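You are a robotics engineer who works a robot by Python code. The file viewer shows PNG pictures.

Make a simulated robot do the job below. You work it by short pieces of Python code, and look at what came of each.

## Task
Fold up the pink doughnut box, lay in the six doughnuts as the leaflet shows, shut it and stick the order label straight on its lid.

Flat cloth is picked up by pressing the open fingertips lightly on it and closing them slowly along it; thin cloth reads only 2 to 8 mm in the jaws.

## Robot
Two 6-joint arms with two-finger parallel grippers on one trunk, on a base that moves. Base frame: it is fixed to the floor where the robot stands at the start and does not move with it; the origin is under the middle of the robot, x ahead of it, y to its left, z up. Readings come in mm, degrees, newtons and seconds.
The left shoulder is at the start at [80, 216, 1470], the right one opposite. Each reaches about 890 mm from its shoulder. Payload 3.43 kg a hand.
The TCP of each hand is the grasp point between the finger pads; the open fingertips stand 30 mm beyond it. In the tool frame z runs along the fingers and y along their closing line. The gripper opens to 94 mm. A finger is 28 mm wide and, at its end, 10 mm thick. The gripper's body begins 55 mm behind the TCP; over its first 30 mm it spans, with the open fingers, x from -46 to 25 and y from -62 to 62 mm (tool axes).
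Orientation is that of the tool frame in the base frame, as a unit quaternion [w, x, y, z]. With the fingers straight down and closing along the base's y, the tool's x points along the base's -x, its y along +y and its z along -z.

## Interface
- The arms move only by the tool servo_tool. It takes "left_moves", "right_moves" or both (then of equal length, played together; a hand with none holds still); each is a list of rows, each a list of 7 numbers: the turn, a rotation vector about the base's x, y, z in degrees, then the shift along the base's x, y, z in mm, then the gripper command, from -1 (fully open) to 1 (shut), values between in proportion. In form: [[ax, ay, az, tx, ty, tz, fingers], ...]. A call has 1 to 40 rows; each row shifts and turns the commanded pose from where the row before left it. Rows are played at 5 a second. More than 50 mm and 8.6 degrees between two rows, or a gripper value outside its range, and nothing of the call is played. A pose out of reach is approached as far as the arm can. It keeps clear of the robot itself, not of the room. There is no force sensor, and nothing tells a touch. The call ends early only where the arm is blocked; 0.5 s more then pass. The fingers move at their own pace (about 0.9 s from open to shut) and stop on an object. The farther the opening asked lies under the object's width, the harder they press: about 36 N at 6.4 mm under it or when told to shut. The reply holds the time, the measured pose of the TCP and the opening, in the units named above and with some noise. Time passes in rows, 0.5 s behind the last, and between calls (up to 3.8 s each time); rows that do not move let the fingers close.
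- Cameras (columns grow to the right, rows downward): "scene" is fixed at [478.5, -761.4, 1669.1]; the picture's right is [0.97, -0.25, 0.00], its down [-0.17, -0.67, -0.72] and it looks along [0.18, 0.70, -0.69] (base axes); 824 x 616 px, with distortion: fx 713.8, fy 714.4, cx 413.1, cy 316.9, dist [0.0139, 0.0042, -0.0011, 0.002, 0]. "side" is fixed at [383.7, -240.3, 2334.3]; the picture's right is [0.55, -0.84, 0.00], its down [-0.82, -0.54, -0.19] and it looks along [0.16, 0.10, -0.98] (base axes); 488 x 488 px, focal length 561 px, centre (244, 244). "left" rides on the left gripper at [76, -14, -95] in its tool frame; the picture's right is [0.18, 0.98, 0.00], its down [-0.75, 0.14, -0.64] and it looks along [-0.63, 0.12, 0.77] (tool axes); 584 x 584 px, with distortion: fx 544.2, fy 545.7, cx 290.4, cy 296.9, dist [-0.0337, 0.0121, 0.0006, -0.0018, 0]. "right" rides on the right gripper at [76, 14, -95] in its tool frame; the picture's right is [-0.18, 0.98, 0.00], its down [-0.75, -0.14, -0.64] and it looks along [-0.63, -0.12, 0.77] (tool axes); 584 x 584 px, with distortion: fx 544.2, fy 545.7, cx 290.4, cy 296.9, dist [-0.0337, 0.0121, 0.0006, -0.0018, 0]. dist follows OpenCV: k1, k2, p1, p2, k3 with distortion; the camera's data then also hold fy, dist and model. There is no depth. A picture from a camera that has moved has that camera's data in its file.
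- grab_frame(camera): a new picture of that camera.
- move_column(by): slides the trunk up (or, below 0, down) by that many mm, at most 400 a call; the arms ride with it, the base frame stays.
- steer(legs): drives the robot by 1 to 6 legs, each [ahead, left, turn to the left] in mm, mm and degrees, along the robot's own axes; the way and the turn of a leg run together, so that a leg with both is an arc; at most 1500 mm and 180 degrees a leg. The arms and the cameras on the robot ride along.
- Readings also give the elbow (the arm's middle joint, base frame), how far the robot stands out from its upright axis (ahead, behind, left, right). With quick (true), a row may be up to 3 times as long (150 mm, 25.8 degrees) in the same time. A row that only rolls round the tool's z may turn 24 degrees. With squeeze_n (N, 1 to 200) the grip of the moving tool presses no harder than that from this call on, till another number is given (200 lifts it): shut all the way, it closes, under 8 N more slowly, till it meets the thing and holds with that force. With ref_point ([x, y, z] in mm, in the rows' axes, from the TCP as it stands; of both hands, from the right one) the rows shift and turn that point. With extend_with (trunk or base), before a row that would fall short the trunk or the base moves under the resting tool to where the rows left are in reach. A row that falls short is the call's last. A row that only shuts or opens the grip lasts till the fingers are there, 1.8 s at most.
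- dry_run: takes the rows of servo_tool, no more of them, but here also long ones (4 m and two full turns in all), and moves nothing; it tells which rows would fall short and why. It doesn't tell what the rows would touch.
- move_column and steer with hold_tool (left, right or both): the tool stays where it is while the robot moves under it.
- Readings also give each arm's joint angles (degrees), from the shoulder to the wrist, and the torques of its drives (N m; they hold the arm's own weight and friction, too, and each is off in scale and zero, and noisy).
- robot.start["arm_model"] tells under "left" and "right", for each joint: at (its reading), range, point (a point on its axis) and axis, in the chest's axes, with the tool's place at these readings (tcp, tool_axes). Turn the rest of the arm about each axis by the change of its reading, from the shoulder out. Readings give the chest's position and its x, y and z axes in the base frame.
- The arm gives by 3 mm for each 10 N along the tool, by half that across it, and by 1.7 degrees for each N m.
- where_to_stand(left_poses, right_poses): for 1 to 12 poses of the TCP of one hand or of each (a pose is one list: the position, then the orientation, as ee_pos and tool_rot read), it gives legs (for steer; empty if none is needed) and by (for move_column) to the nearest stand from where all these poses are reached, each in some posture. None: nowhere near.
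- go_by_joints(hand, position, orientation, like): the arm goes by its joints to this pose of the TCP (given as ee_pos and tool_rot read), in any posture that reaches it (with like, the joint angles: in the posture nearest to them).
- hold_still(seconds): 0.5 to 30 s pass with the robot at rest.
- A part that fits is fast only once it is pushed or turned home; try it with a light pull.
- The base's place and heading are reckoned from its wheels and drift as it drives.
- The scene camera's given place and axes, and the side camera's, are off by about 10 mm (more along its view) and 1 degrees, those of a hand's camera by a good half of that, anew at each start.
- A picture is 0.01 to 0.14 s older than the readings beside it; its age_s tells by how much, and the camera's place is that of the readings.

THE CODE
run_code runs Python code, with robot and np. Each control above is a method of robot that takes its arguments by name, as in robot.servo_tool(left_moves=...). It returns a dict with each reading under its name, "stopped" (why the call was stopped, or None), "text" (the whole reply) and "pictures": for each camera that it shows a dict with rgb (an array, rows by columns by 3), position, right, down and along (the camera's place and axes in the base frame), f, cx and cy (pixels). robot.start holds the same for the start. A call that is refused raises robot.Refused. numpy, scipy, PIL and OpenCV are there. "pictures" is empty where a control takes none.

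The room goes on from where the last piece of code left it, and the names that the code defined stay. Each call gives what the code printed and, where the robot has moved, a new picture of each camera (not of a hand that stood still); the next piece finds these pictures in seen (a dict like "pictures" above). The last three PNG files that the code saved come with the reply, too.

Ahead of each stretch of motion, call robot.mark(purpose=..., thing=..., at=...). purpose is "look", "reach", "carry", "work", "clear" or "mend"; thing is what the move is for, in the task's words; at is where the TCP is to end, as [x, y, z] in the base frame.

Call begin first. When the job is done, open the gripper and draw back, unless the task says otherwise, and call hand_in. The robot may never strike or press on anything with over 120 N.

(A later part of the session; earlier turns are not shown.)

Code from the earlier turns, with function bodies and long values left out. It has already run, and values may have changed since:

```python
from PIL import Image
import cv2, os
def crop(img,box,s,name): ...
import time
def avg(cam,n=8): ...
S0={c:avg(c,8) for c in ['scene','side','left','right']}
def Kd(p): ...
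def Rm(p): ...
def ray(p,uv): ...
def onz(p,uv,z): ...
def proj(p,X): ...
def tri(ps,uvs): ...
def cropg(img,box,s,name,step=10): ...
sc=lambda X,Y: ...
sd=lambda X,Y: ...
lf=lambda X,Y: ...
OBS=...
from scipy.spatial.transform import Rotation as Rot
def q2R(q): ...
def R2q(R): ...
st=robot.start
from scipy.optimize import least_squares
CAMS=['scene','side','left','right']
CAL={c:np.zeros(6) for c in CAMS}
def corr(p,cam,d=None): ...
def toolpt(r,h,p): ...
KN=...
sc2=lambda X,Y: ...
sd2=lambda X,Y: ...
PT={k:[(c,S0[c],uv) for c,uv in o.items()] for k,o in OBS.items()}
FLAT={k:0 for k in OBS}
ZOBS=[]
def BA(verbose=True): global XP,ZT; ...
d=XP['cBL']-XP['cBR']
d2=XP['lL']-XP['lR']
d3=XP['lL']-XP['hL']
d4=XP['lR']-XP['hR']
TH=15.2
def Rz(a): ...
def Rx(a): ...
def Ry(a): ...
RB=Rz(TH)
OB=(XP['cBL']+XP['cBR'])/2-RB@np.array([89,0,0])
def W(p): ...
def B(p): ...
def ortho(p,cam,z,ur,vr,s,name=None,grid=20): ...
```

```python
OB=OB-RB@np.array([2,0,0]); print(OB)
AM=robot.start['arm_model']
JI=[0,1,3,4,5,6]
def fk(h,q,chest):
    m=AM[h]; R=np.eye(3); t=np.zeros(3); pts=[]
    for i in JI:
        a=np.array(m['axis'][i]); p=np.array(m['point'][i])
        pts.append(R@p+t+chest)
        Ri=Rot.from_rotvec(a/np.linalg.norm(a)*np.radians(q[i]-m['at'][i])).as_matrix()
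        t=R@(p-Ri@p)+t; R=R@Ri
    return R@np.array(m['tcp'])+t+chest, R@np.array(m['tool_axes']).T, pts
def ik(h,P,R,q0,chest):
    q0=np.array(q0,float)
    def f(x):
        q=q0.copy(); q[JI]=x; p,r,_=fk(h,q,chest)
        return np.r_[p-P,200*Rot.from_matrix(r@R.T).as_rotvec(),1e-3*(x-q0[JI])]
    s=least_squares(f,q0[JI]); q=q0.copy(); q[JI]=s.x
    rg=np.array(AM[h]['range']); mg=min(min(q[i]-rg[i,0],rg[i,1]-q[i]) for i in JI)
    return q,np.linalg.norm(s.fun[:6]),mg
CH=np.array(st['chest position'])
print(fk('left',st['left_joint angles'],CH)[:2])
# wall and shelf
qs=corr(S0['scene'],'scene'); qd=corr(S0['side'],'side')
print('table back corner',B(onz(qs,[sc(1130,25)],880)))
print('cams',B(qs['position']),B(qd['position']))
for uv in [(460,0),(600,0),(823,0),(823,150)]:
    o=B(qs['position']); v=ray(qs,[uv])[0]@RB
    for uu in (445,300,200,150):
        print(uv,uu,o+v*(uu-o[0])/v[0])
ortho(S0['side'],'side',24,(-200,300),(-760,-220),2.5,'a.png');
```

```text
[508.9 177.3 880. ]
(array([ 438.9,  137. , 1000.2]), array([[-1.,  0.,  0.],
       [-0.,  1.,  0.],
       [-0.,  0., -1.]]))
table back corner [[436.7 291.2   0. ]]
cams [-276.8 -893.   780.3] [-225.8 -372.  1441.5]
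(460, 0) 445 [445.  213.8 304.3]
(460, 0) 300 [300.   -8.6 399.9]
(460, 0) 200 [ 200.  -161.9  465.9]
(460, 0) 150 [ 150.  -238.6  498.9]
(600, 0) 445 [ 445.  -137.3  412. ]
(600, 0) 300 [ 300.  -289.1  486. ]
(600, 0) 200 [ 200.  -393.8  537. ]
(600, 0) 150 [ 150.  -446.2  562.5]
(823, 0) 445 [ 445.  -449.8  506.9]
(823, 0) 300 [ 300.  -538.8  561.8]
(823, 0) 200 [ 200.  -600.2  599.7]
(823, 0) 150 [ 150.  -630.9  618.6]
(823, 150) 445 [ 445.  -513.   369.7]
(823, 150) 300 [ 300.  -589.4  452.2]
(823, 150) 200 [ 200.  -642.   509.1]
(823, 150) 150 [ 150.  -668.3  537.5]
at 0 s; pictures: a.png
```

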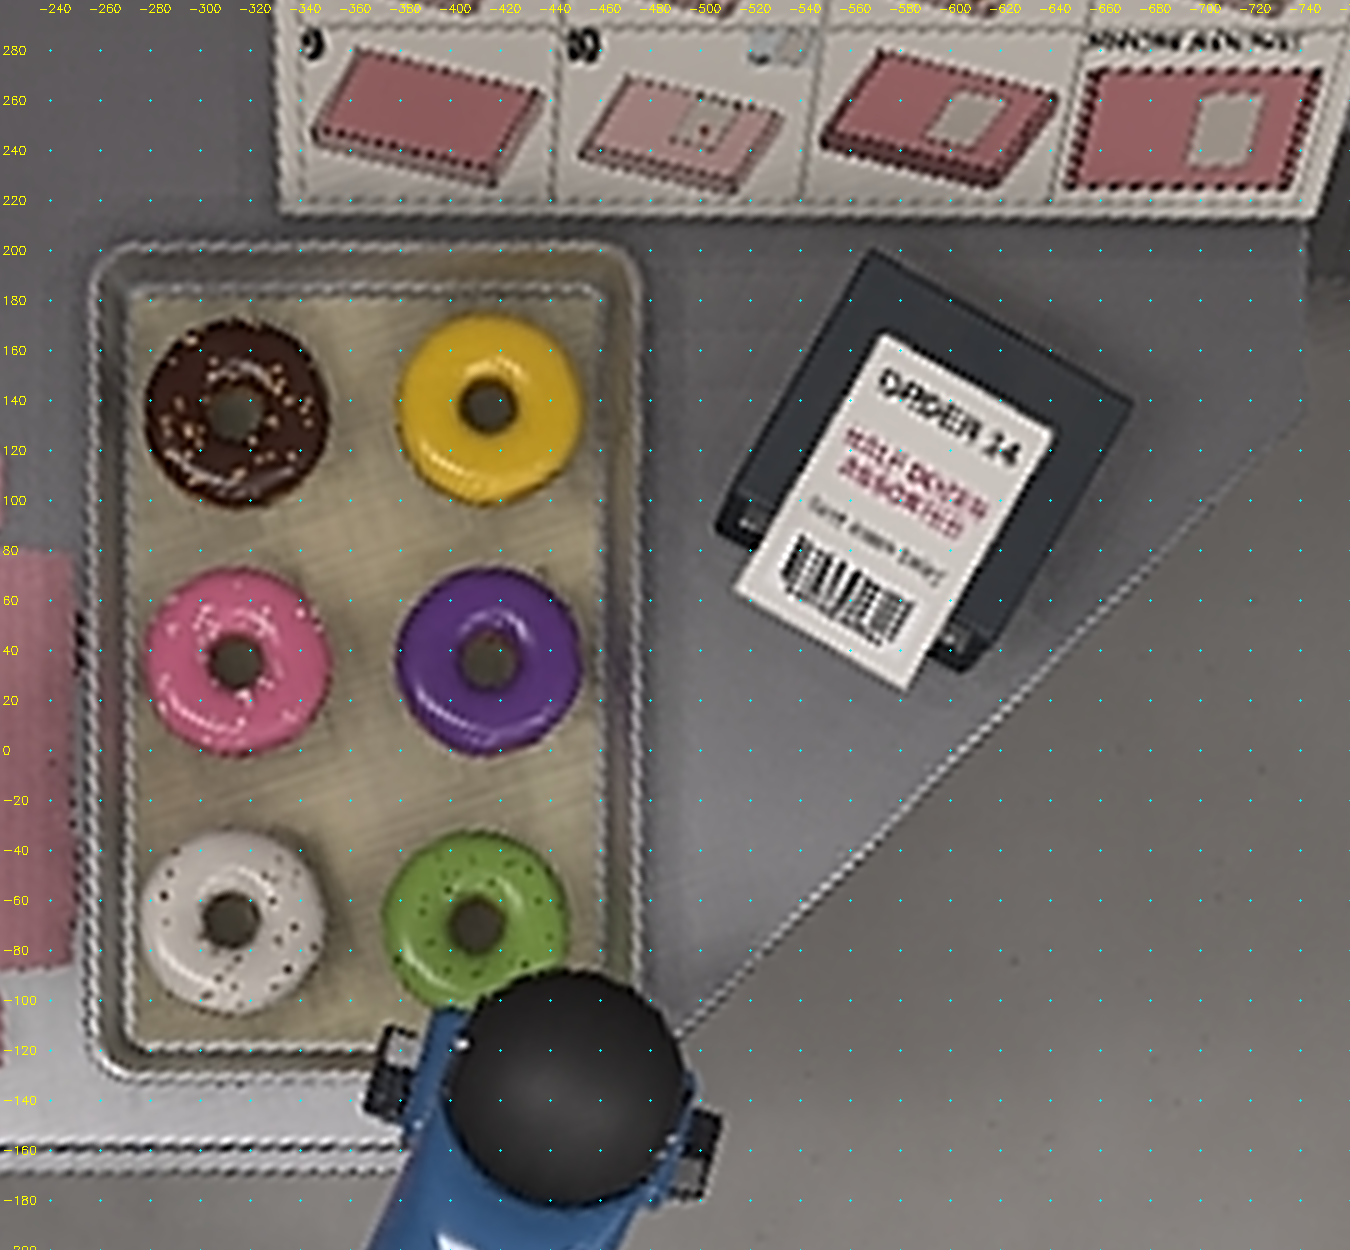

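```python
def frame(z,x):
    z=np.array(z,float);z/=np.linalg.norm(z);x=np.array(x,float);x-=z*(x@z);x/=np.linalg.norm(x)
    return np.c_[x,np.cross(z,x),z]
def panel_pose(cre,th,s,v,psi,side):
    # panel that leaves the crease toward -u and is raised by th; tool points at the crease
    R0=Rz(psi)@frame([1,0,0],[0,side,0]); p0=np.array([-s,v,0.])
    Q=Ry(th)
    return np.array(cre)+Q@p0, Q@R0
print(panel_pose([0,0,0],90,186,0,0,1))
def seeds(h):
    out=[]
    for j1 in(-40,40):
      for j5 in(-120,-60,0,60,120):
        for j6 in(-70,70):
          for j7 in(-100,0,100): out.append([j1,-10,0,70,j5,j6,j7])
    return out
def allik(h,P,R,chest):
    sols=[]
    for s in seeds(h)[::3]+seeds(h)[1::7]:
        q,e,m=ik(h,P,R,s,chest)
        for i in (0,4,5,6): q[i]=(q[i]+180)%360-180
        rg=np.array(AM[h]['range']); m=min(min(q[i]-rg[i,0],rg[i,1]-q[i]) for i in JI)
        if e<1 and m>-10 and not any(np.abs(q-x[0]).max()<2 for x in sols): sols.append((q,m))
    return sols
for h,v,psi in [('left',0,0),('left',60,-20),('right',-60,20),('right',-60,0)]:
  for side in (1,-1):
    p,R=panel_pose([-3,15,1],0,186,v,psi,side)
    print(h,v,psi,side,W(p))
    for q,m in allik(h,W(p),RB@R,CH):
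        print('  start',q,round(m))
        for th in range(10,121,10):
            p,R=panel_pose([-3,15,1],th,186,v,psi,side)
            q,e,m=ik(h,W(p),RB@R,q,CH)
            if th%30==0 or th==110: print('     ',th,q,round(e),round(m))
```

```text
4    0.   131.2 -160.6   55.2  -72. ] 0 -55
      90 [ 176.8 -113.8    0.   106.6 -180.    -7.3  -71.6] 0 -70
      110 [ 181.2 -101.5    0.    71.9 -173.7  -49.3  -80.9] 0 -74
      120 [ 182.6  -87.5    0.    42.3 -173.5  -74.7  -80.7] 0 -76
  start [ -70.3  -19.1    0.    68.7   87.1   86.5 -139.5] 28
      30 [ -49.6  -32.7    0.   117.   120.5   65.4 -188. ] 0 -16
      60 [ -17.8  -14.4    0.   131.2  164.2   90.9 -240.9] 0 -69
      90 [  -3.2   16.1    0.   106.6  180.   122.7 -251.6] 0 -80
      110 [   1.2   34.7    0.    71.9  185.9  125.9 -253.3] 0 -81
      120 [   2.6   48.     0.    42.3  187.2  119.5 -255.5] 0 -83
  start [109.7 -44.8   0.   68.7  85.9 -91.8 113.8] -3
      30 [130.4 -73.9   0.  117.   52.1 -83.5 128.5] 0 -23
      60 [ 162.2 -103.4    0.   131.2   19.4  -55.2  108. ] 0 -55
      90 [ 176.8 -113.8    0.   106.6    0.     7.3  108.4] 0 -70
      110 [ 181.2 -101.6    0.    71.9    6.3   49.3   99.1] 0 -74
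      120 [182.6 -87.5   0.   42.3   6.5  74.7  99.3] 0 -76
left 0 0 -1 [322.6 142.2 881. ]
  start [ -70.3  -19.1    0.    68.7  -92.9  -86.5 -139.5] 28
      30 [ -49.6  -32.7    0.   117.   -59.5  -65.4 -188. ] 0 -16
      60 [ -17.8  -14.4    0.   131.2  -15.8  -90.9 -240.9] 0 -69
      90 [  -3.2   16.1    0.   106.6    0.  -122.7 -251.6] 0 -80
      110 [   1.2   34.7    0.    71.9    5.9 -125.9 -253.3] 0 -81
      120 [   2.6   48.     0.    42.3    7.2 -119.5 -255.5] 0 -83
  start [-70.3 -19.1   0.   68.7  87.1  86.5  40.5] 28
      30 [-49.6 -32.7   0.  117.  120.5  65.4  -8. ] 0 30
      60 [-17.8 -14.4   0.  131.2 164.2  90.9 -60.9] 0 0
      90 [ -3.2  16.1   0.  106.6 180.  122.7 -71.6] 0 -16
      110 [  1.2  34.7   0.   71.9 185.9 125.9 -73.3] 0 -22
      120 [  2.6  48.    0.   42.3 187.2 119.5 -75.5] 0 -23
  start [109.7 -44.8   0.   68.7  85.9 -91.8 -66.2] -3
      30 [130.4 -73.9   0.  117.   52.1 -83.5 -51.5] 0 -23
      60 [ 162.2 -103.4    0.   131.2   19.4  -55.2  -72. ] 0 -55
      90 [ 176.8 -113.8    0.   106.6    0.     7.3  -71.6] 0 -70
      110 [ 181.2 -101.6    0.    71.9    6.3   49.3  -80.9] 0 -74
      120 [182.6 -87.5   0.   42.3   6.5  74.7 -80.7] 0 -76
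left 60 -20 1 [306.9 200.1 881. ]
  start [  6.3 -32.    0.   73.7 -14.7  49.2 -80.2] 34
      30 [  12.4  -44.     0.   120.    49.9  -23.2 -136. ] 0 22
      60 [ 14.2 -20.8   0.  134.   19.6 -83.3 -91.5] 0 13
      90 [  14.7   12.1    0.   109.7   23.2 -119.6  -77.5] 0 -5
      110 [  14.8   30.7    0.    76.7   24.7 -124.6  -74.9] 0 -10
      120 [  14.8   42.4    0.    51.    23.7 -121.   -76.9] 0 -6
  start [  6.2 -32.    0.   73.7 165.3 -49.2  99.7] -1
      30 [ 12.4 -44.    0.  120.  229.8  23.2  44. ] 0 -66
      60 [ 14.2 -20.8   0.  134.  199.6  83.3  88.5] 0 -36
      90 [ 14.7  12.1   0.  109.7 203.2 119.6 102.5] 0 -39
      110 [ 14.8  30.7   0.   76.7 204.7 124.7 105.1] 0 -41
      120 [ 14.8  42.4   0.   51.  203.7 121.  103.1] 0 -40
left 60 -20 -1 [306.9 200.1 881. ]
  start [  6.4 -32.    0.   73.7 165.2 -49.2 -80.2] -1
      30 [  12.4  -44.     0.   120.   229.9   23.3 -136. ] 0 -66
      60 [ 14.2 -20.8   0.  134.  199.6  83.3 -91.5] 0 -36
      90 [ 14.7  12.1   0.  109.7 203.2 119.6 -77.5] 0 -39
      110 [ 14.8  30.7   0.   76.7 204.7 124.7 -74.9] 0 -41
      120 [ 14.9  42.4   0.   51.  203.7 121.  -76.9] 0 -40
  start [  6.4 -32.    0.   73.7 -14.9  49.2  99.9] 34
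      30 [ 12.4 -44.    0.  120.   49.9 -23.3  43.9] 0 22
      60 [ 14.2 -20.8   0.  134.   19.7 -83.3  88.5] 0 13
      90 [  14.7   12.1    0.   109.7   23.2 -119.6  102.5] 0 -5
      110 [  14.8   30.7    0.    76.7   24.7 -124.6  105.1] 0 -10
      120 [  14.9   42.4    0.    51.    23.7 -121.   103.1] 0 -6
right -60 20 1 [338.4  84.3 881. ]
  start [ -63.4   -9.4    0.    61.3 -139.   -46.1 -121.1] 25
      30 [ -54.4  -17.8    0.   106.7  -28.8  -31.2 -225.8] 0 -54
      60 [ -40.3    2.9    0.   111.8    6.5  -79.8 -249.5] 0 -77
      90 [ -31.7   32.5    0.    77.8   19.7 -103.6 -247.7] 0 -76
      110 [ -28.5   64.7    0.    12.5   23.9  -89.3 -255.5] 12 -83
      120 [ -27.4   64.2    0.    12.5   25.6  -89.2 -253. ] 57 -81
  start [-63.4  -9.4   0.   61.3  41.   46.1  58.9] 44
      30 [-54.4 -17.8   0.  106.8 151.3  31.2 -45.8] 0 13
      60 [-40.3   2.9   0.  111.8 186.5  79.8 -69.5] 0 -22
      90 [-31.7  32.5   0.   77.8 199.7 103.6 -67.7] 0 -36
      110 [-28.5  64.7   0.   12.5 203.9  89.3 -75.5] 12 -40
      120 [-27.4  64.2   0.   12.5 205.6  89.2 -73. ] 57 -42
  start [ 116.6  -47.7    0.    61.3   28.9 -102.   -83.5] -10
      30 [125.6 -80.    0.  106.7  14.4 -87.7 -71.5] 0 -19
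      60 [ 139.7 -105.1    0.   111.8   -9.5  -42.1  -61.2] 0 -39
      90 [ 148.3 -104.7    0.    77.8 -136.   -28.1   67. ] 0 -41
      110 [ 151.5  -76.4    0.    12.5 -155.4  -77.2   99.1] 12 -44
      120 [ 152.6  -75.9    0.    12.5 -153.7  -77.2  101.2] 57 -46
right -60 20 -1 [338.4  84.3 881. ]
  start [ -63.4   -9.4    0.    61.3 -139.   -46.1   58.9] 25
      30 [-54.4 -17.8   0.  106.7 -28.8 -31.2 -45.7] 0 40
      60 [-40.3   2.9   0.  111.8   6.4 -79.8 -69.5] 0 35
      90 [ -31.7   32.5    0.    77.8   19.7 -103.6  -67.7] 0 11
      110 [-28.5  64.7   0.   12.5  23.9 -89.3 -75.4] 12 10
      120 [-27.4  64.2   0.   12.5  25.6 -89.2 -73. ] 57 10
  start [ -63.5   -9.4    0.    61.3   41.1   46.1 -121.1] 44
      30 [ -54.4  -17.8    0.   106.8  151.2   31.2 -225.8] 0 -54
      60 [ -40.3    2.9    0.   111.8  186.5   79.8 -249.5] 0 -77
      90 [ -31.7   32.5    0.    77.8  199.7  103.6 -247.7] 0 -76
      110 [ -28.5   64.7    0.    12.5  203.9   89.3 -255.5] 12 -83
      120 [ -27.4   64.2    0.    12.5  205.6   89.2 -253. ] 57 -81
  start [ 116.6  -47.7    0.    61.3   28.9 -102.    96.6] -10
      30 [125.6 -80.1   0.  106.7  14.4 -87.7 108.5] 0 -19
      60 [ 139.7 -105.1    0.   111.8   -9.5  -42.1  118.8] 0 -39
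      90 [ 148.3 -104.7    0.    77.8 -136.   -28.1  247.1] 0 -75
      110 [ 151.5  -76.4    0.    12.5 -155.4  -77.2  279.1] 12 -107
      120 [ 152.6  -75.9    0.    12.5 -153.7  -77.2  281.2] 57 -109
right -60 0 1 [338.4  84.3 881. ]
  start [ -76.1   -1.5    0.    53.3 -109.   -67.5 -138. ] 31
      30 [ -66.8  -11.3    0.   102.4  -53.   -58.2 -202.7] 0 -31
      60 [ -50.1    7.9    0.   107.6  -16.6  -90.2 -239. ] 0 -67
      90 [ -38.6   37.2    0.    71.9    0.  -109.1 -246.6] 0 -75
      110 [ -34.1   66.2    0.    12.5    6.4  -92.5 -251.3] 25 -79
      120 [ -32.6   65.8    0.    12.5    8.7  -92.4 -252.3] 71 -80
  start [-76.1  -1.5   0.   53.3  71.1  67.5  42. ] 31
      30 [-66.8 -11.3   0.  102.5 127.   58.2 -22.7] 0 37
      60 [-50.1   7.9   0.  107.7 163.4  90.2 -59. ] 0 1
      90 [-38.6  37.2   0.   71.9 180.  109.1 -66.6] 0 -16
      110 [-34.1  66.2   0.   12.5 186.4  92.5 -71.3] 25 -22
      120 [-32.5  65.8   0.   12.5 188.7  92.5 -72.3] 71 -25
  start [103.9 -48.2   0.   53.3  61.  -92.5 -85.6] 3
      30 [113.2 -82.9   0.  102.5  45.2 -73.1 -74.1] 0 -17
      60 [ 129.9 -106.6    0.   107.7   33.8  -30.9  -88.8] 0 -41
      90 [ 141.4 -104.     0.    71.9  180.   -32.1 -246.6] 0 -75
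      110 [ 145.9  -77.9    0.    12.5  186.5  -79.3 -252.7] 25 -81
      120 [ 147.4  -77.4    0.    12.5  188.9  -79.3 -254.3] 71 -82
right -60 0 -1 [338.4  84.3 881. ]
  start [ -76.1   -1.5    0.    53.3 -109.   -67.5   42. ] 31
      30 [-66.8 -11.3   0.  102.4 -53.  -58.2 -22.7] 0 40
      60 [-50.1   7.9   0.  107.6 -16.6 -90.2 -58.9] 0 25
      90 [ -38.6   37.2    0.    71.9    0.  -109.   -66.6] 0 6
      110 [-34.1  66.2   0.   12.5   6.4 -92.5 -71.3] 25 10
      120 [-32.6  65.8   0.   12.5   8.7 -92.4 -72.3] 71 10
  start [ -76.1   -1.5    0.    53.3   71.1   67.5 -138. ] 31
      30 [ -66.8  -11.3    0.   102.5  127.    58.2 -202.7] 0 -31
      60 [ -50.1    7.9    0.   107.7  163.4   90.2 -239. ] 0 -67
      90 [ -38.6   37.2    0.    71.9  180.   109.1 -246.6] 0 -75
      110 [ -34.1   66.2    0.    12.5  186.4   92.5 -251.3] 25 -79
      120 [ -32.5   65.8    0.    12.5  188.7   92.5 -252.3] 71 -80
at 0 s; pictures: none, as the robot has not moved
```

```python
from scipy.spatial.transform import Slerp
from scipy.interpolate import PchipInterpolator
CMD={'left':[np.array([439.4,137.2,999.5]),q2R([0,0,1,0]),94.],'right':[np.array([473.7,-278.6,1000.]),q2R([0,0,1,0]),94.]}
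LAST=st; LOG=[]
def cur(h): return B(CMD[h][0]),RB.T@CMD[h][1],CMD[h][2]
def meas(h,r=None):
    r=r or LAST
    return B(r[h+'_ee_pos']),RB.T@q2R(r[h+'_tool_rot']),r[h+'_gripper_width']
def dense(keys,smooth=True,n=400):
    P=np.array([k[0] for k in keys],float); Rs=Rot.from_matrix([k[1] for k in keys]); G=np.array([k[2] for k in keys],float)
    d=[np.linalg.norm(P[i+1]-P[i])+3*np.degrees((Rs[i+1]*Rs[i].inv()).magnitude())+1e-3 for i in range(len(P)-1)]
    s=np.r_[0,np.cumsum(d)]; t=np.linspace(0,s[-1],n)
    Pp=PchipInterpolator(s,P)(t) if smooth and len(P)>2 else np.array([np.interp(t,s,P[:,i]) for i in range(3)]).T
    return Pp,Slerp(s,Rs)(np.clip(t,0,s[-1])),np.interp(t,s,G)
def seg(start,keys,v=30,w=7,smooth=True,n=None,ease=True):
    """poses (table frame) row by row from start through keys; v mm and w deg per row at most"""
    ks=[start]
    for k in keys:
        k=list(k)+[None]*(3-len(k)); ks.append([ks[-1][i] if k[i] is None else k[i] for i in range(3)])
    P,R,G=dense(ks,smooth)
    c=np.maximum(np.linalg.norm(np.diff(P,axis=0),axis=1)/v,np.degrees((R[1:]*R[:-1].inv()).magnitude())/w)+1e-9
    c=np.r_[0,np.cumsum(c)]
    N=n or max(1,int(np.ceil(c[-1]+(1.5 if ease and c[-1]>1.5 else 0)-1e-4)))
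    wt=np.ones(N)
    if ease and N>=3: wt[0]=.55; wt[-1]=.35
    if ease and N>=5: wt[-2]=.75; wt[1]=.9
    tt=np.cumsum(wt)/wt.sum()*c[-1]; idx=np.interp(tt,c,np.arange(len(c))); ii=np.arange(len(c))
    Rr=Slerp(ii,R)(np.clip(idx,0,ii[-1])).as_matrix()
    return [(np.array([np.interp(x,ii,P[:,j]) for j in range(3)]),Rr[i],np.interp(x,ii,G)) for i,x in enumerate(idx)]
def chain(h,*parts,start=None):
    out=[]; s=start or cur(h)
    for keys,kw in parts:
        if keys=='wait': out+=[(s[0],s[1],kw.get('g',s[2]))]*kw['n']
        else: out+=seg(s,keys,**kw)
        s=out[-1]
    return out
def torows(h,poses,start=None):
    p,R,g=start or cur(h); rows=[]
    for P,Q,G in poses:
        rows.append([*np.degrees(RB@Rot.from_matrix(Q@R.T).as_rotvec()).tolist(),*(RB@(P-p)).tolist(),float(np.clip(1-2*G/94,-1,1))]); p,R=P,Q
    return rows
def report():
    for h in('left','right'):
        p,R,g=meas(h); c=cur(h)
        print(h,'at',p,'err',p-c[0],'rot err',np.degrees(Rot.from_matrix(R@c[1].T).as_rotvec()),'g',g,'q',LAST[h+'_joint angles'],'tq',LAST[h+'_joint torques'])
    print('t',LAST['t'],'chest',LAST['chest position'],'stopped',LAST['stopped'])
def go(left=None,right=None,quiet=False,**kw):
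    global LAST
    A={h:list(x) for h,x in(('left',left),('right',right)) if x}
    N=max(len(x) for x in A.values())
    for h in A: A[h]+= [A[h][-1]]*(N-len(A[h]))
    for i in range(0,N,40):
        args={h+'_moves':torows(h,A[h][i:i+40]) for h in A}
        r=robot.servo_tool(**args,**kw); LAST=r; LOG.append(r)
        for h in A:
            P,Q,G=A[h][i:i+40][-1]; CMD[h]=[W(P),RB@Q,G]
        if r['stopped']: print('STOPPED',r['text']); break
    if not quiet: report()
    return r
def simq(h,poses,q=None,chest=None,show=4):
    q=np.array(LAST[h+'_joint angles'] if q is None else q); chest=np.array(LAST['chest position'] if chest is None else chest); worst=(1e9,); we=0; mj=0
    for i,(P,Q,G) in enumerate(poses):
        q0=q; q,e,m=ik(h,W(P),RB@Q,q,chest); we=max(we,e); mj=max(mj,np.abs(q-q0).max())
        if m<worst[0]: worst=(round(m,1),i,q)
        if show and (i%show==0 or i==len(poses)-1): print('  ',i,P,q,round(e,1),'elbow',B(fk(h,q,chest)[2][2]))
    print(h,'rows',len(poses),'worst margin',worst,'err',round(we,1),'max step',round(mj,1)); return q
def dry(left=None,right=None):
    A={h:list(x) for h,x in(('left',left),('right',right)) if x}
    N=max(len(x) for x in A.values()); k=int(np.ceil(N/40))
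    for h in A:
        A[h]+=[A[h][-1]]*(N-len(A[h])); A[h]=A[h][(N-1)%k::k]
    print(robot.dry_run(**{h+'_moves':torows(h,A[h]) for h in A})['text'])
def mark(purpose,thing,p): robot.mark(purpose=purpose,thing=thing,at=[round(float(x),1) for x in W(p)])
DOWN=frame([0,0,-1],[-1,0,0])
L1=chain('left',([((-10,15,60),DOWN,94),((0,20,33),DOWN,94)],dict(v=25)))
simq('left',L1)
pg,Rg=panel_pose([-3,15,1],0,186,-60,20,-1)
pre=pg-Rg[:,2]*95
R1=chain('right',([((-230,-290,105),Rot.from_matrix([cur('right')[1],Rg]).mean().as_matrix(),70),(pre+[0,-25,20],Rg,50),(pre,Rg,40),(pg,Rg,40)],dict(v=35,w=8)))
print(cur('right'),pg,pre,W(pre),np.degrees(Rot.from_matrix(Rg@cur('right')[1].T).magnitude()))
simq('right',R1,show=2); dry(right=R1)
```

```text
0 [-66.4 -14.5 117.9] [ -10.6    5.1    0.   108.     0.  -113.1   12.7] 0.0 elbow [-342.5  118.7  232. ]
   4 [-8.4 15.8 57. ] [  -3.3    9.9    0.    90.8    0.  -100.7   18.5] 0.0 elbow [-310.7  117.2  239.1]
   6 [ 0. 20. 33.] [ -2.4  10.9   0.   85.2   0.  -96.1  17.6] 0.0 elbow [-304.7  116.9  240.8]
left rows 7 worst margin (np.float64(1.9), 0, array([ -10.6,    5.1,    0. ,  108. ,    0. , -113.1,   12.7])) err 0.0 max step 5.0
(array([-153.5, -430.7,  120. ]), array([[-1. ,  0.3,  0. ],
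       [ 0.3,  1. ,  0. ],
       [ 0. ,  0. , -1. ]]), 94.0) [-189.  -45.    1.] [-278.3  -77.5    1. ] [260.7  29.6 881. ] 142.01911979922755
   0 [-159.  -423.   119.9] [   7.7    5.9    0.   107.4   -1.1 -110.3  -10.9] 0.0 elbow [-449.5 -296.3  233. ]
   2 [-177.1 -395.8  118.7] [   3.    -4.2    0.   117.5   -4.4 -100.   -16.8] 0.0 elbow [-507.7 -270.7  225.5]
   4 [-194.8 -366.1  115.9] [ -3.  -15.    0.  124.5  -8.  -85.5 -21. ] 0.0 elbow [-574.4 -255.2  230. ]
   6 [-210.8 -335.4  112. ] [-10.8 -25.1   0.  127.4 -13.3 -68.4 -22. ] 0.0 elbow [-637.6 -258.1  245.7]
   8 [-224.8 -303.6  107.2] [-20.8 -33.1   0.  126.3 -23.7 -51.5 -17. ] 0.0 elbow [-683.7 -283.6  265.8]
   10 [-238.  -269.   100.8] [-34.4 -37.9   0.  122.  -44.5 -40.4  -0.6] 0.0 elbow [-700.7 -331.   281.1]
   12 [-252.2 -234.    89.8] [-50.4 -39.5   0.  114.7 -71.7 -40.3  22.5] 0.0 elbow [-682.8 -384.1  286.5]
   14 [-265.  -197.5   73.5] [-65.9 -37.8   0.  105.1 -91.3 -47.6  36.9] 0.0 elbow [-639.9 -417.1  280.8]
   16 [-274.4 -156.    51.5] [ -76.2  -33.3    0.    93.1 -105.4  -53.5   43.2] 0.0 elbow [-599.  -414.4  266.4]
   18 [-278.3 -106.1   23.1] [ -79.   -25.9    0.    78.2 -121.6  -55.3   48.2] 0.0 elbow [-572.8 -379.4  247.4]
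   20 [-257.7  -57.3    1. ] [ -79.5  -16.3    0.    66.8 -123.1  -56.5   49.7] 0.0 elbow [-546.4 -327.1  231.4]
   22 [-200.7  -45.4    1. ] [ -65.9  -10.6    0.    62.3 -136.2  -47.5   57.1] 0.0 elbow [-536.8 -290.8  226.6]
   23 [-189.  -45.    1.] [ -63.4   -9.4    0.    61.3 -139.   -46.1   58.9] 0.0 elbow [-532.9 -284.5  226.1]
right rows 24 worst margin (np.float64(4.7), 0, array([   7.7,    5.9,    0. ,  107.4,   -1.1, -110.3,  -10.9])) err 0.0 max step 13.9
right hand would fall short: row 15, 16, 17, 18, 19, 20, 21 (row 15: the arm would meet the robot's body; short by 7.0 mm and 2.0 degrees; no clear posture reaches the last pose from here; it does with the base 0.0 mm ahead and 100.0 to the left; it does with the tool turned by [-6.0, 9.0, 11.0] degrees about the base axes; with extend_with the robot looks for a place from which the rows are in reach)
at 0 s; pictures: scene, side
```

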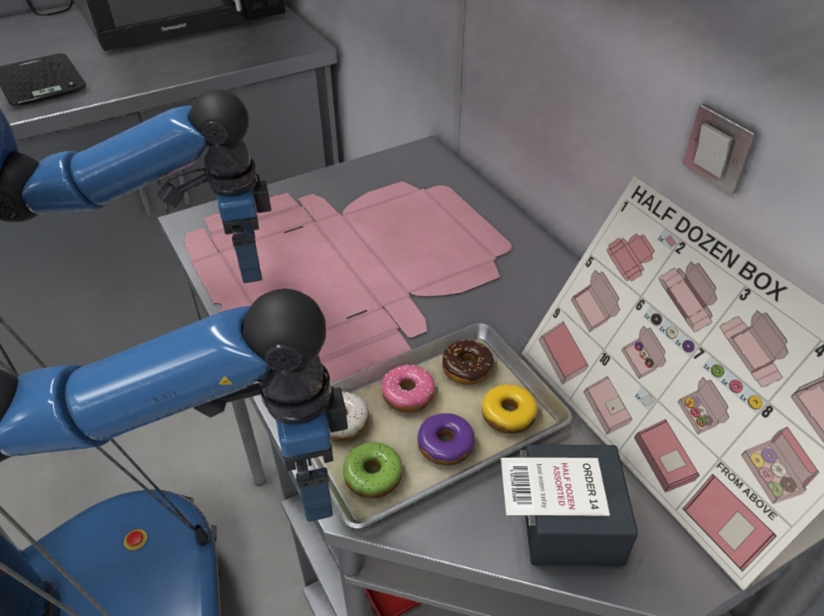

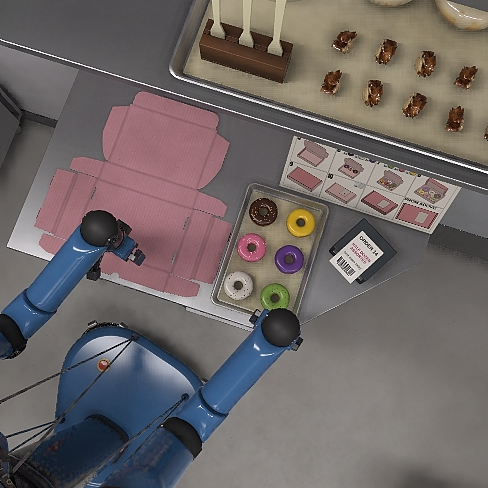

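```python
import io,contextlib
def drytxt(left=None,right=None,start=None):
    A={h:list(x) for h,x in(('left',left),('right',right)) if x}
    N=max(len(x) for x in A.values()); k=int(np.ceil(N/40))
    for h in A:
        A[h]+=[A[h][-1]]*(N-len(A[h])); A[h]=A[h][(N-1)%k::k]
    return robot.dry_run(**{h+'_moves':torows(h,A[h]) for h in A})['text']
t0=time.time()
for v,psi in [(-105,20),(-115,20),(-105,10)]:
    pg,Rg=panel_pose([-3,0,1],0,186,v,psi,-1)
    Rm_=Rot.from_matrix([cur('right')[1],Rg]).mean().as_matrix()
    R1=chain('right',([((-160,-290,90),Rm_,70),(pg+[0,-30,10],Rg,50),(pg,Rg,40)],dict(v=50,w=12,ease=False)),([(pg+[-80,0,0],Rg,40)],dict(n=8,ease=False)))
    print(v,psi,len(R1),drytxt(right=R1)); simq('right',R1,show=0)
print(time.time()-t0)
print('base front',onz(qd,[(115,322),(150,335),(200,380)],300))
```

```text
-105 20 21 right hand would fall short: row 12, 19, 20, 21 (row 12: joint 4 at its end (1 is at the shoulder); short by 8.0 mm and 3.0 degrees; no clear posture reaches the last pose from here; it does with the base 0.0 mm ahead and 100.0 to the left; it does with the tool turned by [-6.0, 9.0, 11.0] degrees about the base axes; with extend_with the robot looks for a place from which the rows are in reach)
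right rows 21 worst margin (np.float64(-5.3), 11, array([ -38.7,  -20.3,    0. ,   74.6, -169.3,  -34.7,   83.9])) err 0.0 max step 42.3
-115 20 21 right hand would fall short: row 12, 20, 21 (row 12: joint 4 at its end (1 is at the shoulder); short by 24.0 mm and 9.0 degrees; no clear posture reaches the last pose from here; it does with the base 0.0 mm ahead and 100.0 to the left; it does with the tool turned by [-6.0, 9.0, 11.0] degrees about the base axes; with extend_with the robot looks for a place from which the rows are in reach)
right rows 21 worst margin (np.float64(-11.4), 11, array([ -35.2,  -20.8,    0. ,   74.9, -175.4,  -34.5,   88.9])) err 0.0 max step 47.0
-105 10 20 right hand would fall short: row 14, 15, 16, 17, 18, 19, 20 (row 14: the arm would meet the robot's body; short by 10.0 mm and 0.0 degrees; no clear posture reaches the last pose from here; it does with the base 0.0 mm ahead and 100.0 to the left; it does with the tool turned by [-9.0, 19.0, 21.0] degrees about the base axes; with extend_with the robot looks for a place from which the rows are in reach)
right rows 20 worst margin (np.float64(10.2), 0, array([   3.6,    2.6,    0. ,  110.5,   -4. , -104.8,  -12.6])) err 0.0 max step 23.3
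2.6843385696411133
base front [[ 232.   193.5  300. ]
 [ 262.9   62.9  300. ]
 [ 231.4 -172.8  300. ]]
at 0 s; pictures: scene, side
```

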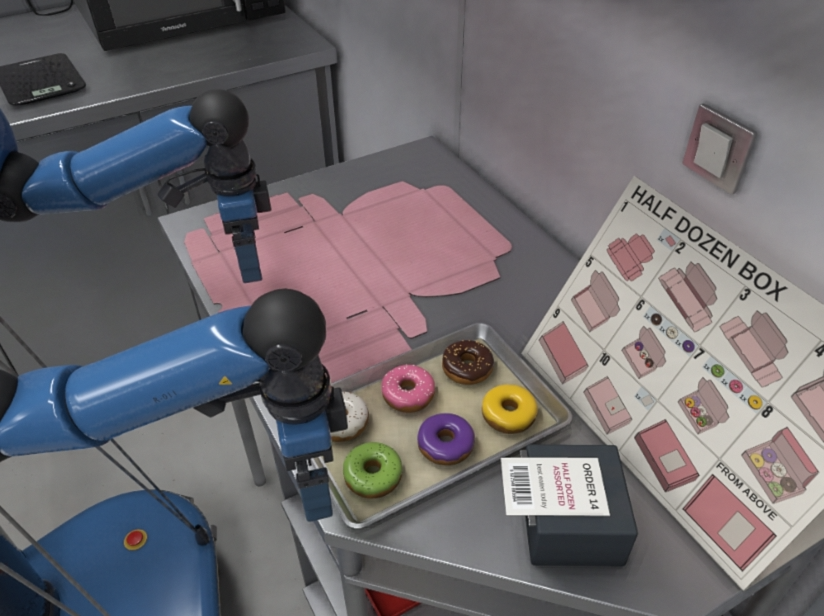

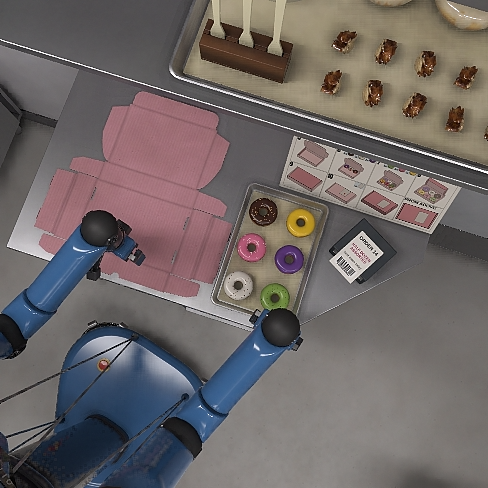

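```python
def sweep(v,psi,dv=15,pull=35,top=115):
    out=[]
    for th in list(range(0,top+1,5)):
        cu=-3-pull*np.clip((th-40)/(top-40),0,1)
        out.append((*panel_pose([cu,dv,1],th,186,v,psi,-1),0))
    return out
def fsweep(v,psi,dv=15,top=115):
    return [(*panel_pose([-181,dv,1],th,47,v,psi,-1),0) for th in range(0,top+1,5)]
for v,psi in [(-105,20),(-105,15),(-95,15),(-90,18),(-85,20),(-110,12)]:
    S=sweep(v,psi); q0,e,m=ik('right',W(S[0][0]),RB@S[0][1],[-60,-10,0,61,-139,-46,59],CH)
    print(v,psi,q0,'wrist',fk('right',q0,CH)[2][4]); simq('right',S,q0,show=0); simq('right',fsweep(v,psi),q0,show=0)
    pg,Rg,_=S[0]
    Rm_=Rot.from_matrix([cur('right')[1],Rg]).mean().as_matrix()
    R1=chain('right',([((-185,-280,90),Rm_,70),(pg+[-10,-20,5],Rg,50),(pg,Rg,40)],dict(v=50,w=12,ease=False)),([(pg+[-80,0,0],Rg,40)],dict(n=8,ease=False)))
    print(len(R1),drytxt(right=R1)[:140])
```

```text
-105 20 [ -53.5  -13.9    0.    65.  -152.2  -42.3   68.7] wrist [182.6 -77.2 881. ]
right rows 24 worst margin (np.float64(4.8), 20, array([ -26.2,   36.9,    0. ,   69. ,   23. , -110.2,  -70. ])) err 6.7 max step 42.4
right rows 24 worst margin (np.float64(6.5), 23, array([ -29. ,   15.6,    0. ,   75.3,   26.7, -108.5,  -67.1])) err 0.0 max step 25.7
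21 right hand would fall short: row 17, 18, 19, 20, 21 (row 17: the arm would meet the robot's body; short by 4.0 mm and 0.0 degrees; no clear 
-105 15 [ -58.8  -12.9    0.    64.2 -138.9  -46.7   59.1] wrist [173.  -62.2 881. ]
right rows 24 worst margin (np.float64(3.5), 20, array([ -27.9,   37.9,    0. ,   68.2,   18.1, -111.5,  -70.1])) err 9.0 max step 26.4
right rows 24 worst margin (np.float64(5.0), 23, array([ -31. ,   16.6,    0. ,   74.6,   22.5, -110. ,  -66.6])) err 0.0 max step 17.0
21 right hand would fall short: row 15, 16, 17, 18, 19, 20, 21 (row 15: the arm would meet the robot's body; short by 4.0 mm and 0.0 degrees; n
-95 15 [ -61.   -11.9    0.    63.4 -136.2  -47.7   57.2] wrist [170.3 -52.5 881. ]
right rows 24 worst margin (np.float64(4.1), 20, array([ -28.8,   38.3,    0. ,   67.4,   18.2, -110.9,  -69.3])) err 10.2 max step 24.9
right rows 24 worst margin (np.float64(5.7), 23, array([ -32.2,   17.1,    0. ,   73.9,   22.9, -109.3,  -65.5])) err 0.0 max step 15.8
21 right hand would fall short: row 14, 15, 16, 17, 18, 19, 20, 21 (row 14: the arm would meet the robot's body; short by 4.0 mm and 0.0 degree
-90 18 [ -59.2  -12.1    0.    63.6 -141.9  -45.3   61.1] wrist [174.7 -56.8 881. ]
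right rows 24 worst margin (np.float64(5.2), 20, array([ -28.3,   37.9,    0. ,   67.7,   21.1, -109.8,  -68.8])) err 9.4 max step 28.2
right rows 24 worst margin (np.float64(7.0), 23, array([ -31.6,   16.7,    0. ,   74. ,   25.5, -108. ,  -65.3])) err 0.0 max step 18.5
21 right hand would fall short: row 15, 16, 17, 18, 19, 20, 21 (row 15: the arm would meet the robot's body; short by 6.0 mm and 0.0 degrees; n
-85 20 [ -58.3  -12.     0.    63.6 -145.6  -43.9   63.7] wrist [177.4 -57.9 881. ]
right rows 24 worst margin (np.float64(6.1), 20, array([ -28.2,   37.7,    0. ,   67.6,   23. , -108.9,  -68.4])) err 9.1 max step 32.2
right rows 24 worst margin (np.float64(8.0), 23, array([ -31.4,   16.5,    0. ,   74. ,   27.4, -107. ,  -65. ])) err 0.0 max step 20.6
21 right hand would fall short: row 16, 17, 18, 19, 20, 21 (row 16: the arm would meet the robot's body; short by 12.0 mm and 0.0 degrees; no c
-110 12 [ -60.6  -12.6    0.    64.  -133.4  -49.2   55.4] wrist [169.1 -57.6 881. ]
right rows 24 worst margin (np.float64(2.5), 20, array([ -28.4,   38.3,    0. ,   68. ,   15.1, -112.5,  -70.7])) err 9.8 max step 25.6
right rows 24 worst margin (np.float64(3.9), 23, array([ -31.6,   17. ,    0. ,   74.4,   19.8, -111.1,  -66.9])) err 0.0 max step 14.6
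20 right hand would fall short: row 14, 15, 16, 17, 18, 19, 20 (row 14: the arm would meet the robot's body; short by 11.0 mm and 0.0 degrees;
at 0 s; pictures: scene, side
```

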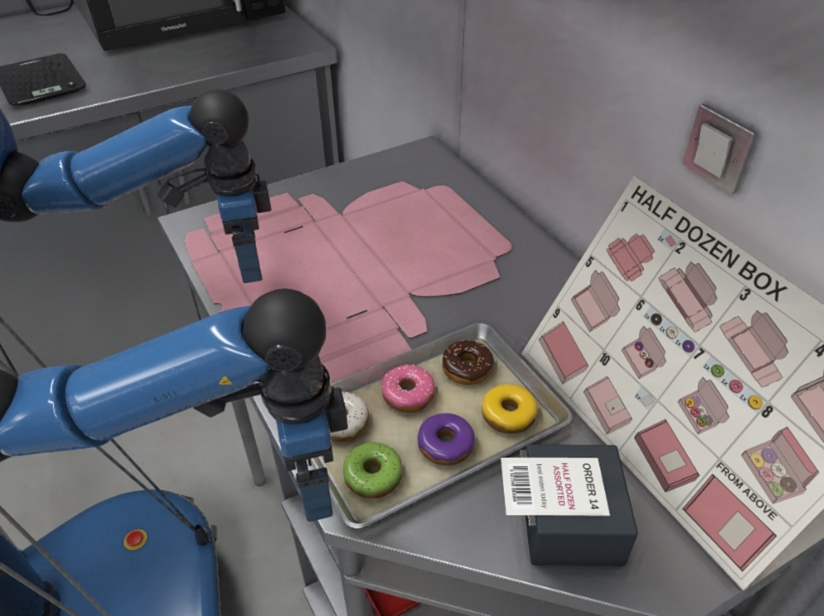

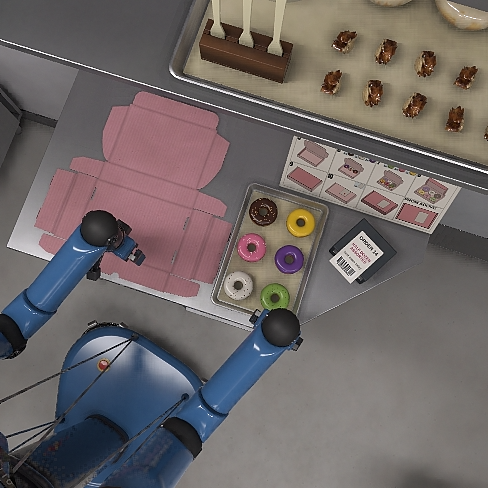

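```python
VG,PSI,DV=-102,18,8
pg,Rg=panel_pose([-1,DV,1],0,191.5,VG,PSI,-1); print(pg)
R0=cur('right')[1]; sl=Slerp([0,1],Rot.from_matrix([R0,Rg]))
R1=chain('right',([((-175,-300,100),sl(.42).as_matrix(),70),((-203,-150,30),sl(.86).as_matrix(),46),(pg+[-10,0,0],Rg,40)],dict(v=35,w=7.5)))
simq('right',R1,show=2)
L1=chain('left',([((-8,6,62),DOWN,94),((0,8,31),DOWN,94)],dict(n=12)))
print(drytxt(left=L1,right=R1))
for P,Q,G in R1[::2]:
    tips=[P+Q@np.array([x,y,30]) for x in(-14,14) for y in(-G/2-10,G/2+10)]
    print(np.array([t for t in tips if t[2]==min(x[2] for x in tips)][0]), max(t[0] for t in tips))
```

```text
[-192.5  -94.     1. ]
   0 [-154.9 -422.   119.8] [   7.4    6.5    0.   106.6   -1.1 -110.3  -10.4] 0.0 elbow [-445.8 -297.3  233.8]
   2 [-159.6 -391.8  117.5] [   1.4   -1.4    0.   114.4   -4.8 -100.7  -14.5] 0.0 elbow [-490.5 -275.5  226.5]
   4 [-164.8 -360.   112.7] [ -5.7  -9.6   0.  119.6  -9.3 -87.9 -17.3] 0.0 elbow [-541.3 -263.5  226.1]
   6 [-170.2 -328.1  106.3] [-13.6 -17.2   0.  121.5 -15.1 -73.3 -17.7] 0.0 elbow [-589.4 -265.5  232.5]
   8 [-175.7 -295.9   99. ] [-22.4 -23.3   0.  120.4 -24.  -58.8 -14.5] 0.0 elbow [-626.1 -281.2  242.1]
   10 [-183.4 -261.4   87.3] [-32.4 -27.4   0.  116.  -38.8 -46.3  -5.1] 0.0 elbow [-645.9 -307.1  250.9]
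   12 [-192. -227.   71.] [-42.1 -29.    0.  108.6 -60.8 -38.5  11.3] 0.0 elbow [-645.6 -332.5  254.8]
   14 [-199.2 -192.2   52.3] [-50.4 -28.    0.   99.  -86.1 -36.6  30. ] 0.0 elbow [-630.1 -346.6  252.3]
   16 [-202.9 -156.6   33.3] [ -55.4  -24.7    0.    87.7 -110.3  -38.    45.7] 0.0 elbow [-607.8 -343.5  245. ]
   18 [-202.9 -116.8   13. ] [ -57.5  -19.2    0.    74.5 -132.6  -41.8   57.8] 0.0 elbow [-579.9 -324.1  235.2]
   20 [-202.5  -94.     1. ] [ -57.7  -15.3    0.    66.1 -144.2  -45.1   63.1] 0.0 elbow [-561.8 -307.9  230.3]
right rows 21 worst margin (np.float64(4.7), 0, array([   7.4,    6.5,    0. ,  106.6,   -1.1, -110.3,  -10.4])) err 0.0 max step 12.7
every row is in reach
[-155.1 -365.2   87.8] -127.81808366470972
[-164.1 -342.5   78.8] -136.59137740403793
[-170.9 -320.    68. ] -138.24888895471128
[-175.3 -297.9   57.1] -134.96302924028706
[-177.6 -275.3   47.4] -134.90140019866686
[-180.1 -249.6   35.3] -139.93858751752526
[-182.2 -222.5   20.9] -148.8400874827813
[-182.3 -193.     6.2] -159.04224261095823
[-179.  -160.5   -7.1] -166.8816893054515
[-172.9 -121.4  -20.8] -168.40776480064844
[-178.3  -71.4  -29. ] -169.64206658989613
at 0 s; pictures: scene, side
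```

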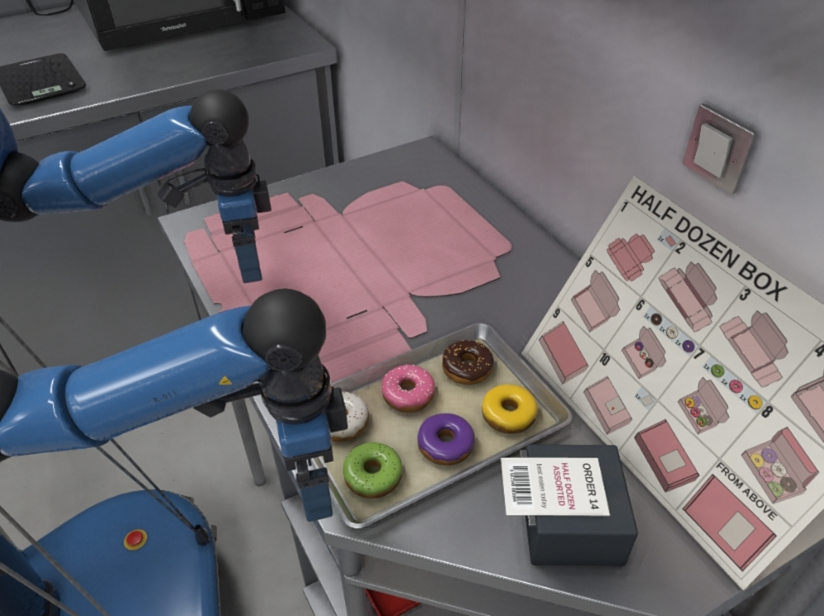

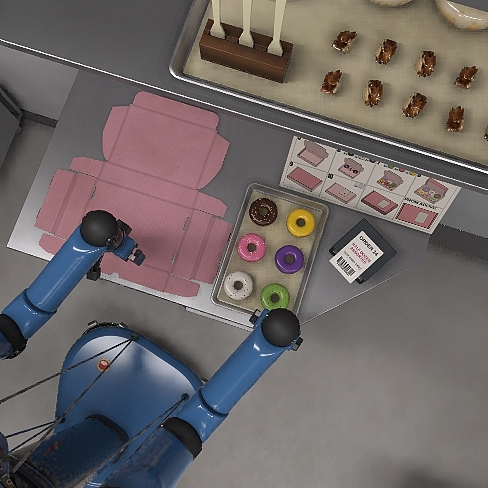

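```python
mark('reach','doughnut box blank',(0,8,31))
L1=chain('left',([((-8,6,62),DOWN,94),((0,8,31),DOWN,94)],dict(n=len(R1)-4)))
r=go(left=L1,right=R1); print(r['text'])
```

```text
left at [ 1.6  8.7 33. ] err [1.6 0.7 2. ] rot err [ 0.1 -0.   0.1] g 94.0 q [-4.0, 11.5, 0.0, 84.5, 0.0, -95.9, 19.3] tq [-0.11, 12.09, -0.95, 5.42, -0.01, 0.12, -0.14]
right at [-202.5  -94.3    1.2] err [ 0.  -0.3  0.2] rot err [ 0.1  0.1 -0.2] g 40.1 q [-57.8, -15.5, 0.0, 66.5, -143.6, -45.1, 62.7] tq [-1.01, 2.71, -0.34, 4.98, -0.25, -0.95, 0.07]
t 5.0 chest [-0.8, -1.0, 1469.5] stopped None
t: 5.0
left_ee_pos: [508.2, 186.1, 913.0]
left_tool_rot: [0.0, -0.133, 0.991, 0.001]
left_gripper_width: 94.0
left_joint angles: [-4.0, 11.5, 0.0, 84.5, 0.0, -95.9, 19.3]
left_joint torques: [-0.11, 12.09, -0.95, 5.42, -0.01, 0.12, -0.14]
left_elbow: [188.9, 205.1, 1122.6]
right_ee_pos: [338.3, 33.2, 881.2]
right_tool_rot: [-0.621, 0.621, -0.338, 0.337]
right_gripper_width: 40.1
right_joint angles: [-57.8, -15.5, 0.0, 66.5, -143.6, -45.1, 62.7]
right_joint torques: [-1.01, 2.71, -0.34, 4.98, -0.25, -0.95, 0.07]
right_elbow: [47.6, -264.3, 1111.0]
left joints allow a turn about the tool's z of: [190.0, -150.0]
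right joints allow a turn about the tool's z of: [110.0, -230.0]
trunk travel left (down, up): [-801.0, 39.0]
robot x, y, heading: [-0.1, 0.7, 0.1]
stands out: [556.0, 332.0, 305.0, 351.0]
chest position: [-0.8, -1.0, 1469.5]
chest axes: [[1.0, 0.0, 0.0001], [0.0, 1.0, 0.0001], [-0.0001, -0.0001, 1.0]]
at 5 s; pictures: scene, right, left, side
```

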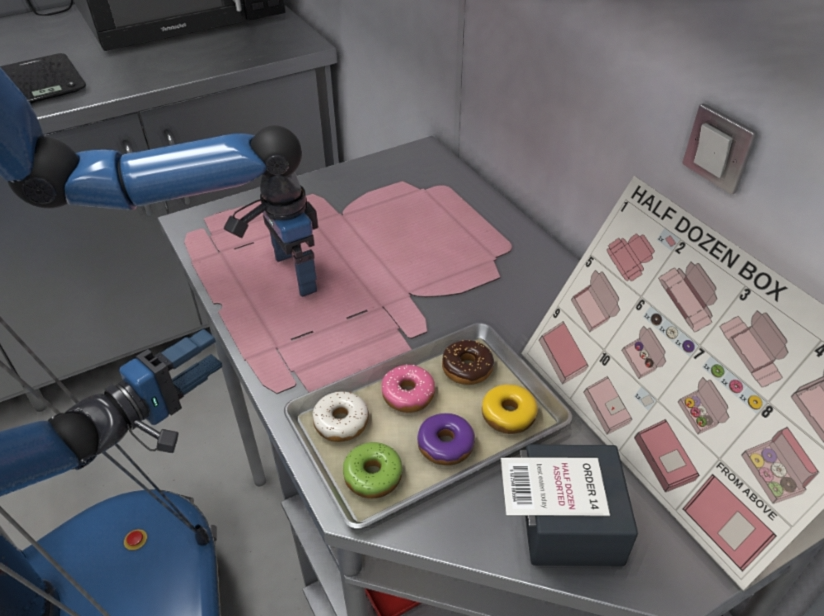

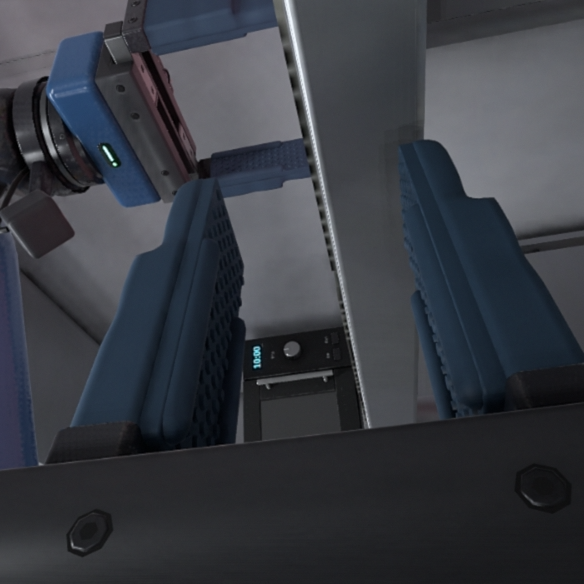

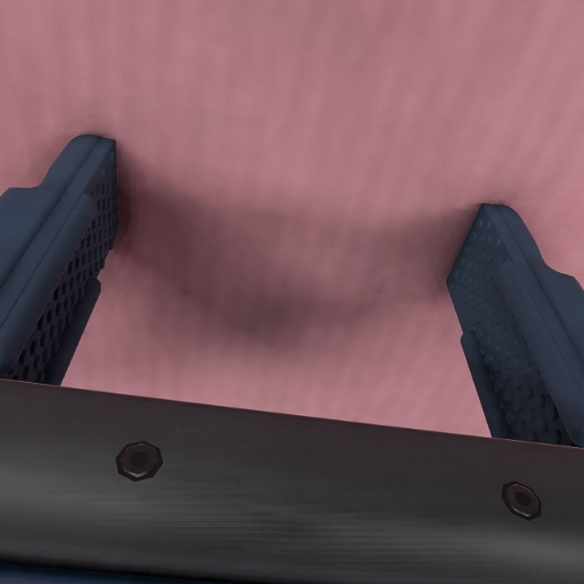

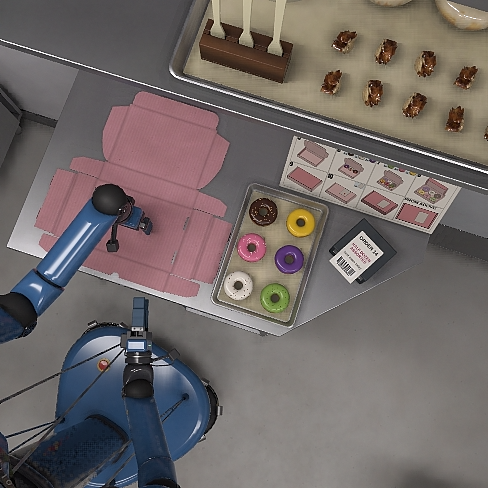

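```python
def rest(n=4):
    global LAST
    rs=[robot.hold_still(seconds=0.5) for _ in range(n)]; LAST=rs[-1]
    for h in('left','right'):
        P=np.array([B(r[h+'_ee_pos']) for r in rs]); T=np.array([r[h+'_joint torques'] for r in rs])
        print(h,'err',np.round(P.mean(0)-cur(h)[0],2).tolist(),'sd',np.round(P.std(0),2).tolist(),'tq',np.round(T.mean(0),2).tolist())
rest(3)
S1=dict(seen); r1=r
def draw(p,cam,lines,s=2,box=None,name='a.png',col=(0,255,0),gain=1.0):
    q=corr(p,cam); img=p['rgb']; x0,y0,x1,y1=box or (0,0,img.shape[1],img.shape[0])
    im=cv2.resize(img[y0:y1,x0:x1],None,fx=s,fy=s,interpolation=cv2.INTER_CUBIC)
    im=np.clip(im.astype(float)*gain,0,255).astype(np.uint8).copy()
    for L in lines:
        L=np.array(L,float); pts=np.concatenate([np.linspace(L[i],L[i+1],12) for i in range(len(L)-1)])
        X=W(pts); c=(X-q['position'])@Rm(q).T; ok=(c[:,2]>10)&(np.hypot(c[:,0],c[:,1])<1.2*c[:,2])
        uv=(proj(q,X)+.5-[x0,y0])*s
        for i in range(len(uv)-1):
            if ok[i] and ok[i+1]: cv2.line(im,tuple(np.round(uv[i]*8).astype(int).tolist()),tuple(np.round(uv[i+1]*8).astype(int).tolist()),col,1,cv2.LINE_AA,3)
    if name: Image.fromarray(im).save(name)
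    return im
draw(S1['right'],'right',[[(-155.3,-250,0),(-155.3,0,0),(-155.3,293,0)]],s=2,name='a.png',gain=1.3);
cropg(S1['scene']['rgb'],(120,190,360,460),5,'b.png')
cropg(S1['side']['rgb'],(70,170,200,410),6,'c.png')
```

```text
left err [1.58, 0.68, 2.0] sd [0.0, 0.0, 0.0] tq [-0.13, 12.26, -0.97, 5.4, 0.03, 0.13, -0.15]
right err [0.07, -0.33, 0.2] sd [0.05, 0.01, 0.0] tq [-1.06, 2.58, -0.42, 4.8, -0.3, -1.04, 0.1]
at 7 s; pictures: scene, side, a.png, b.png, c.png
```

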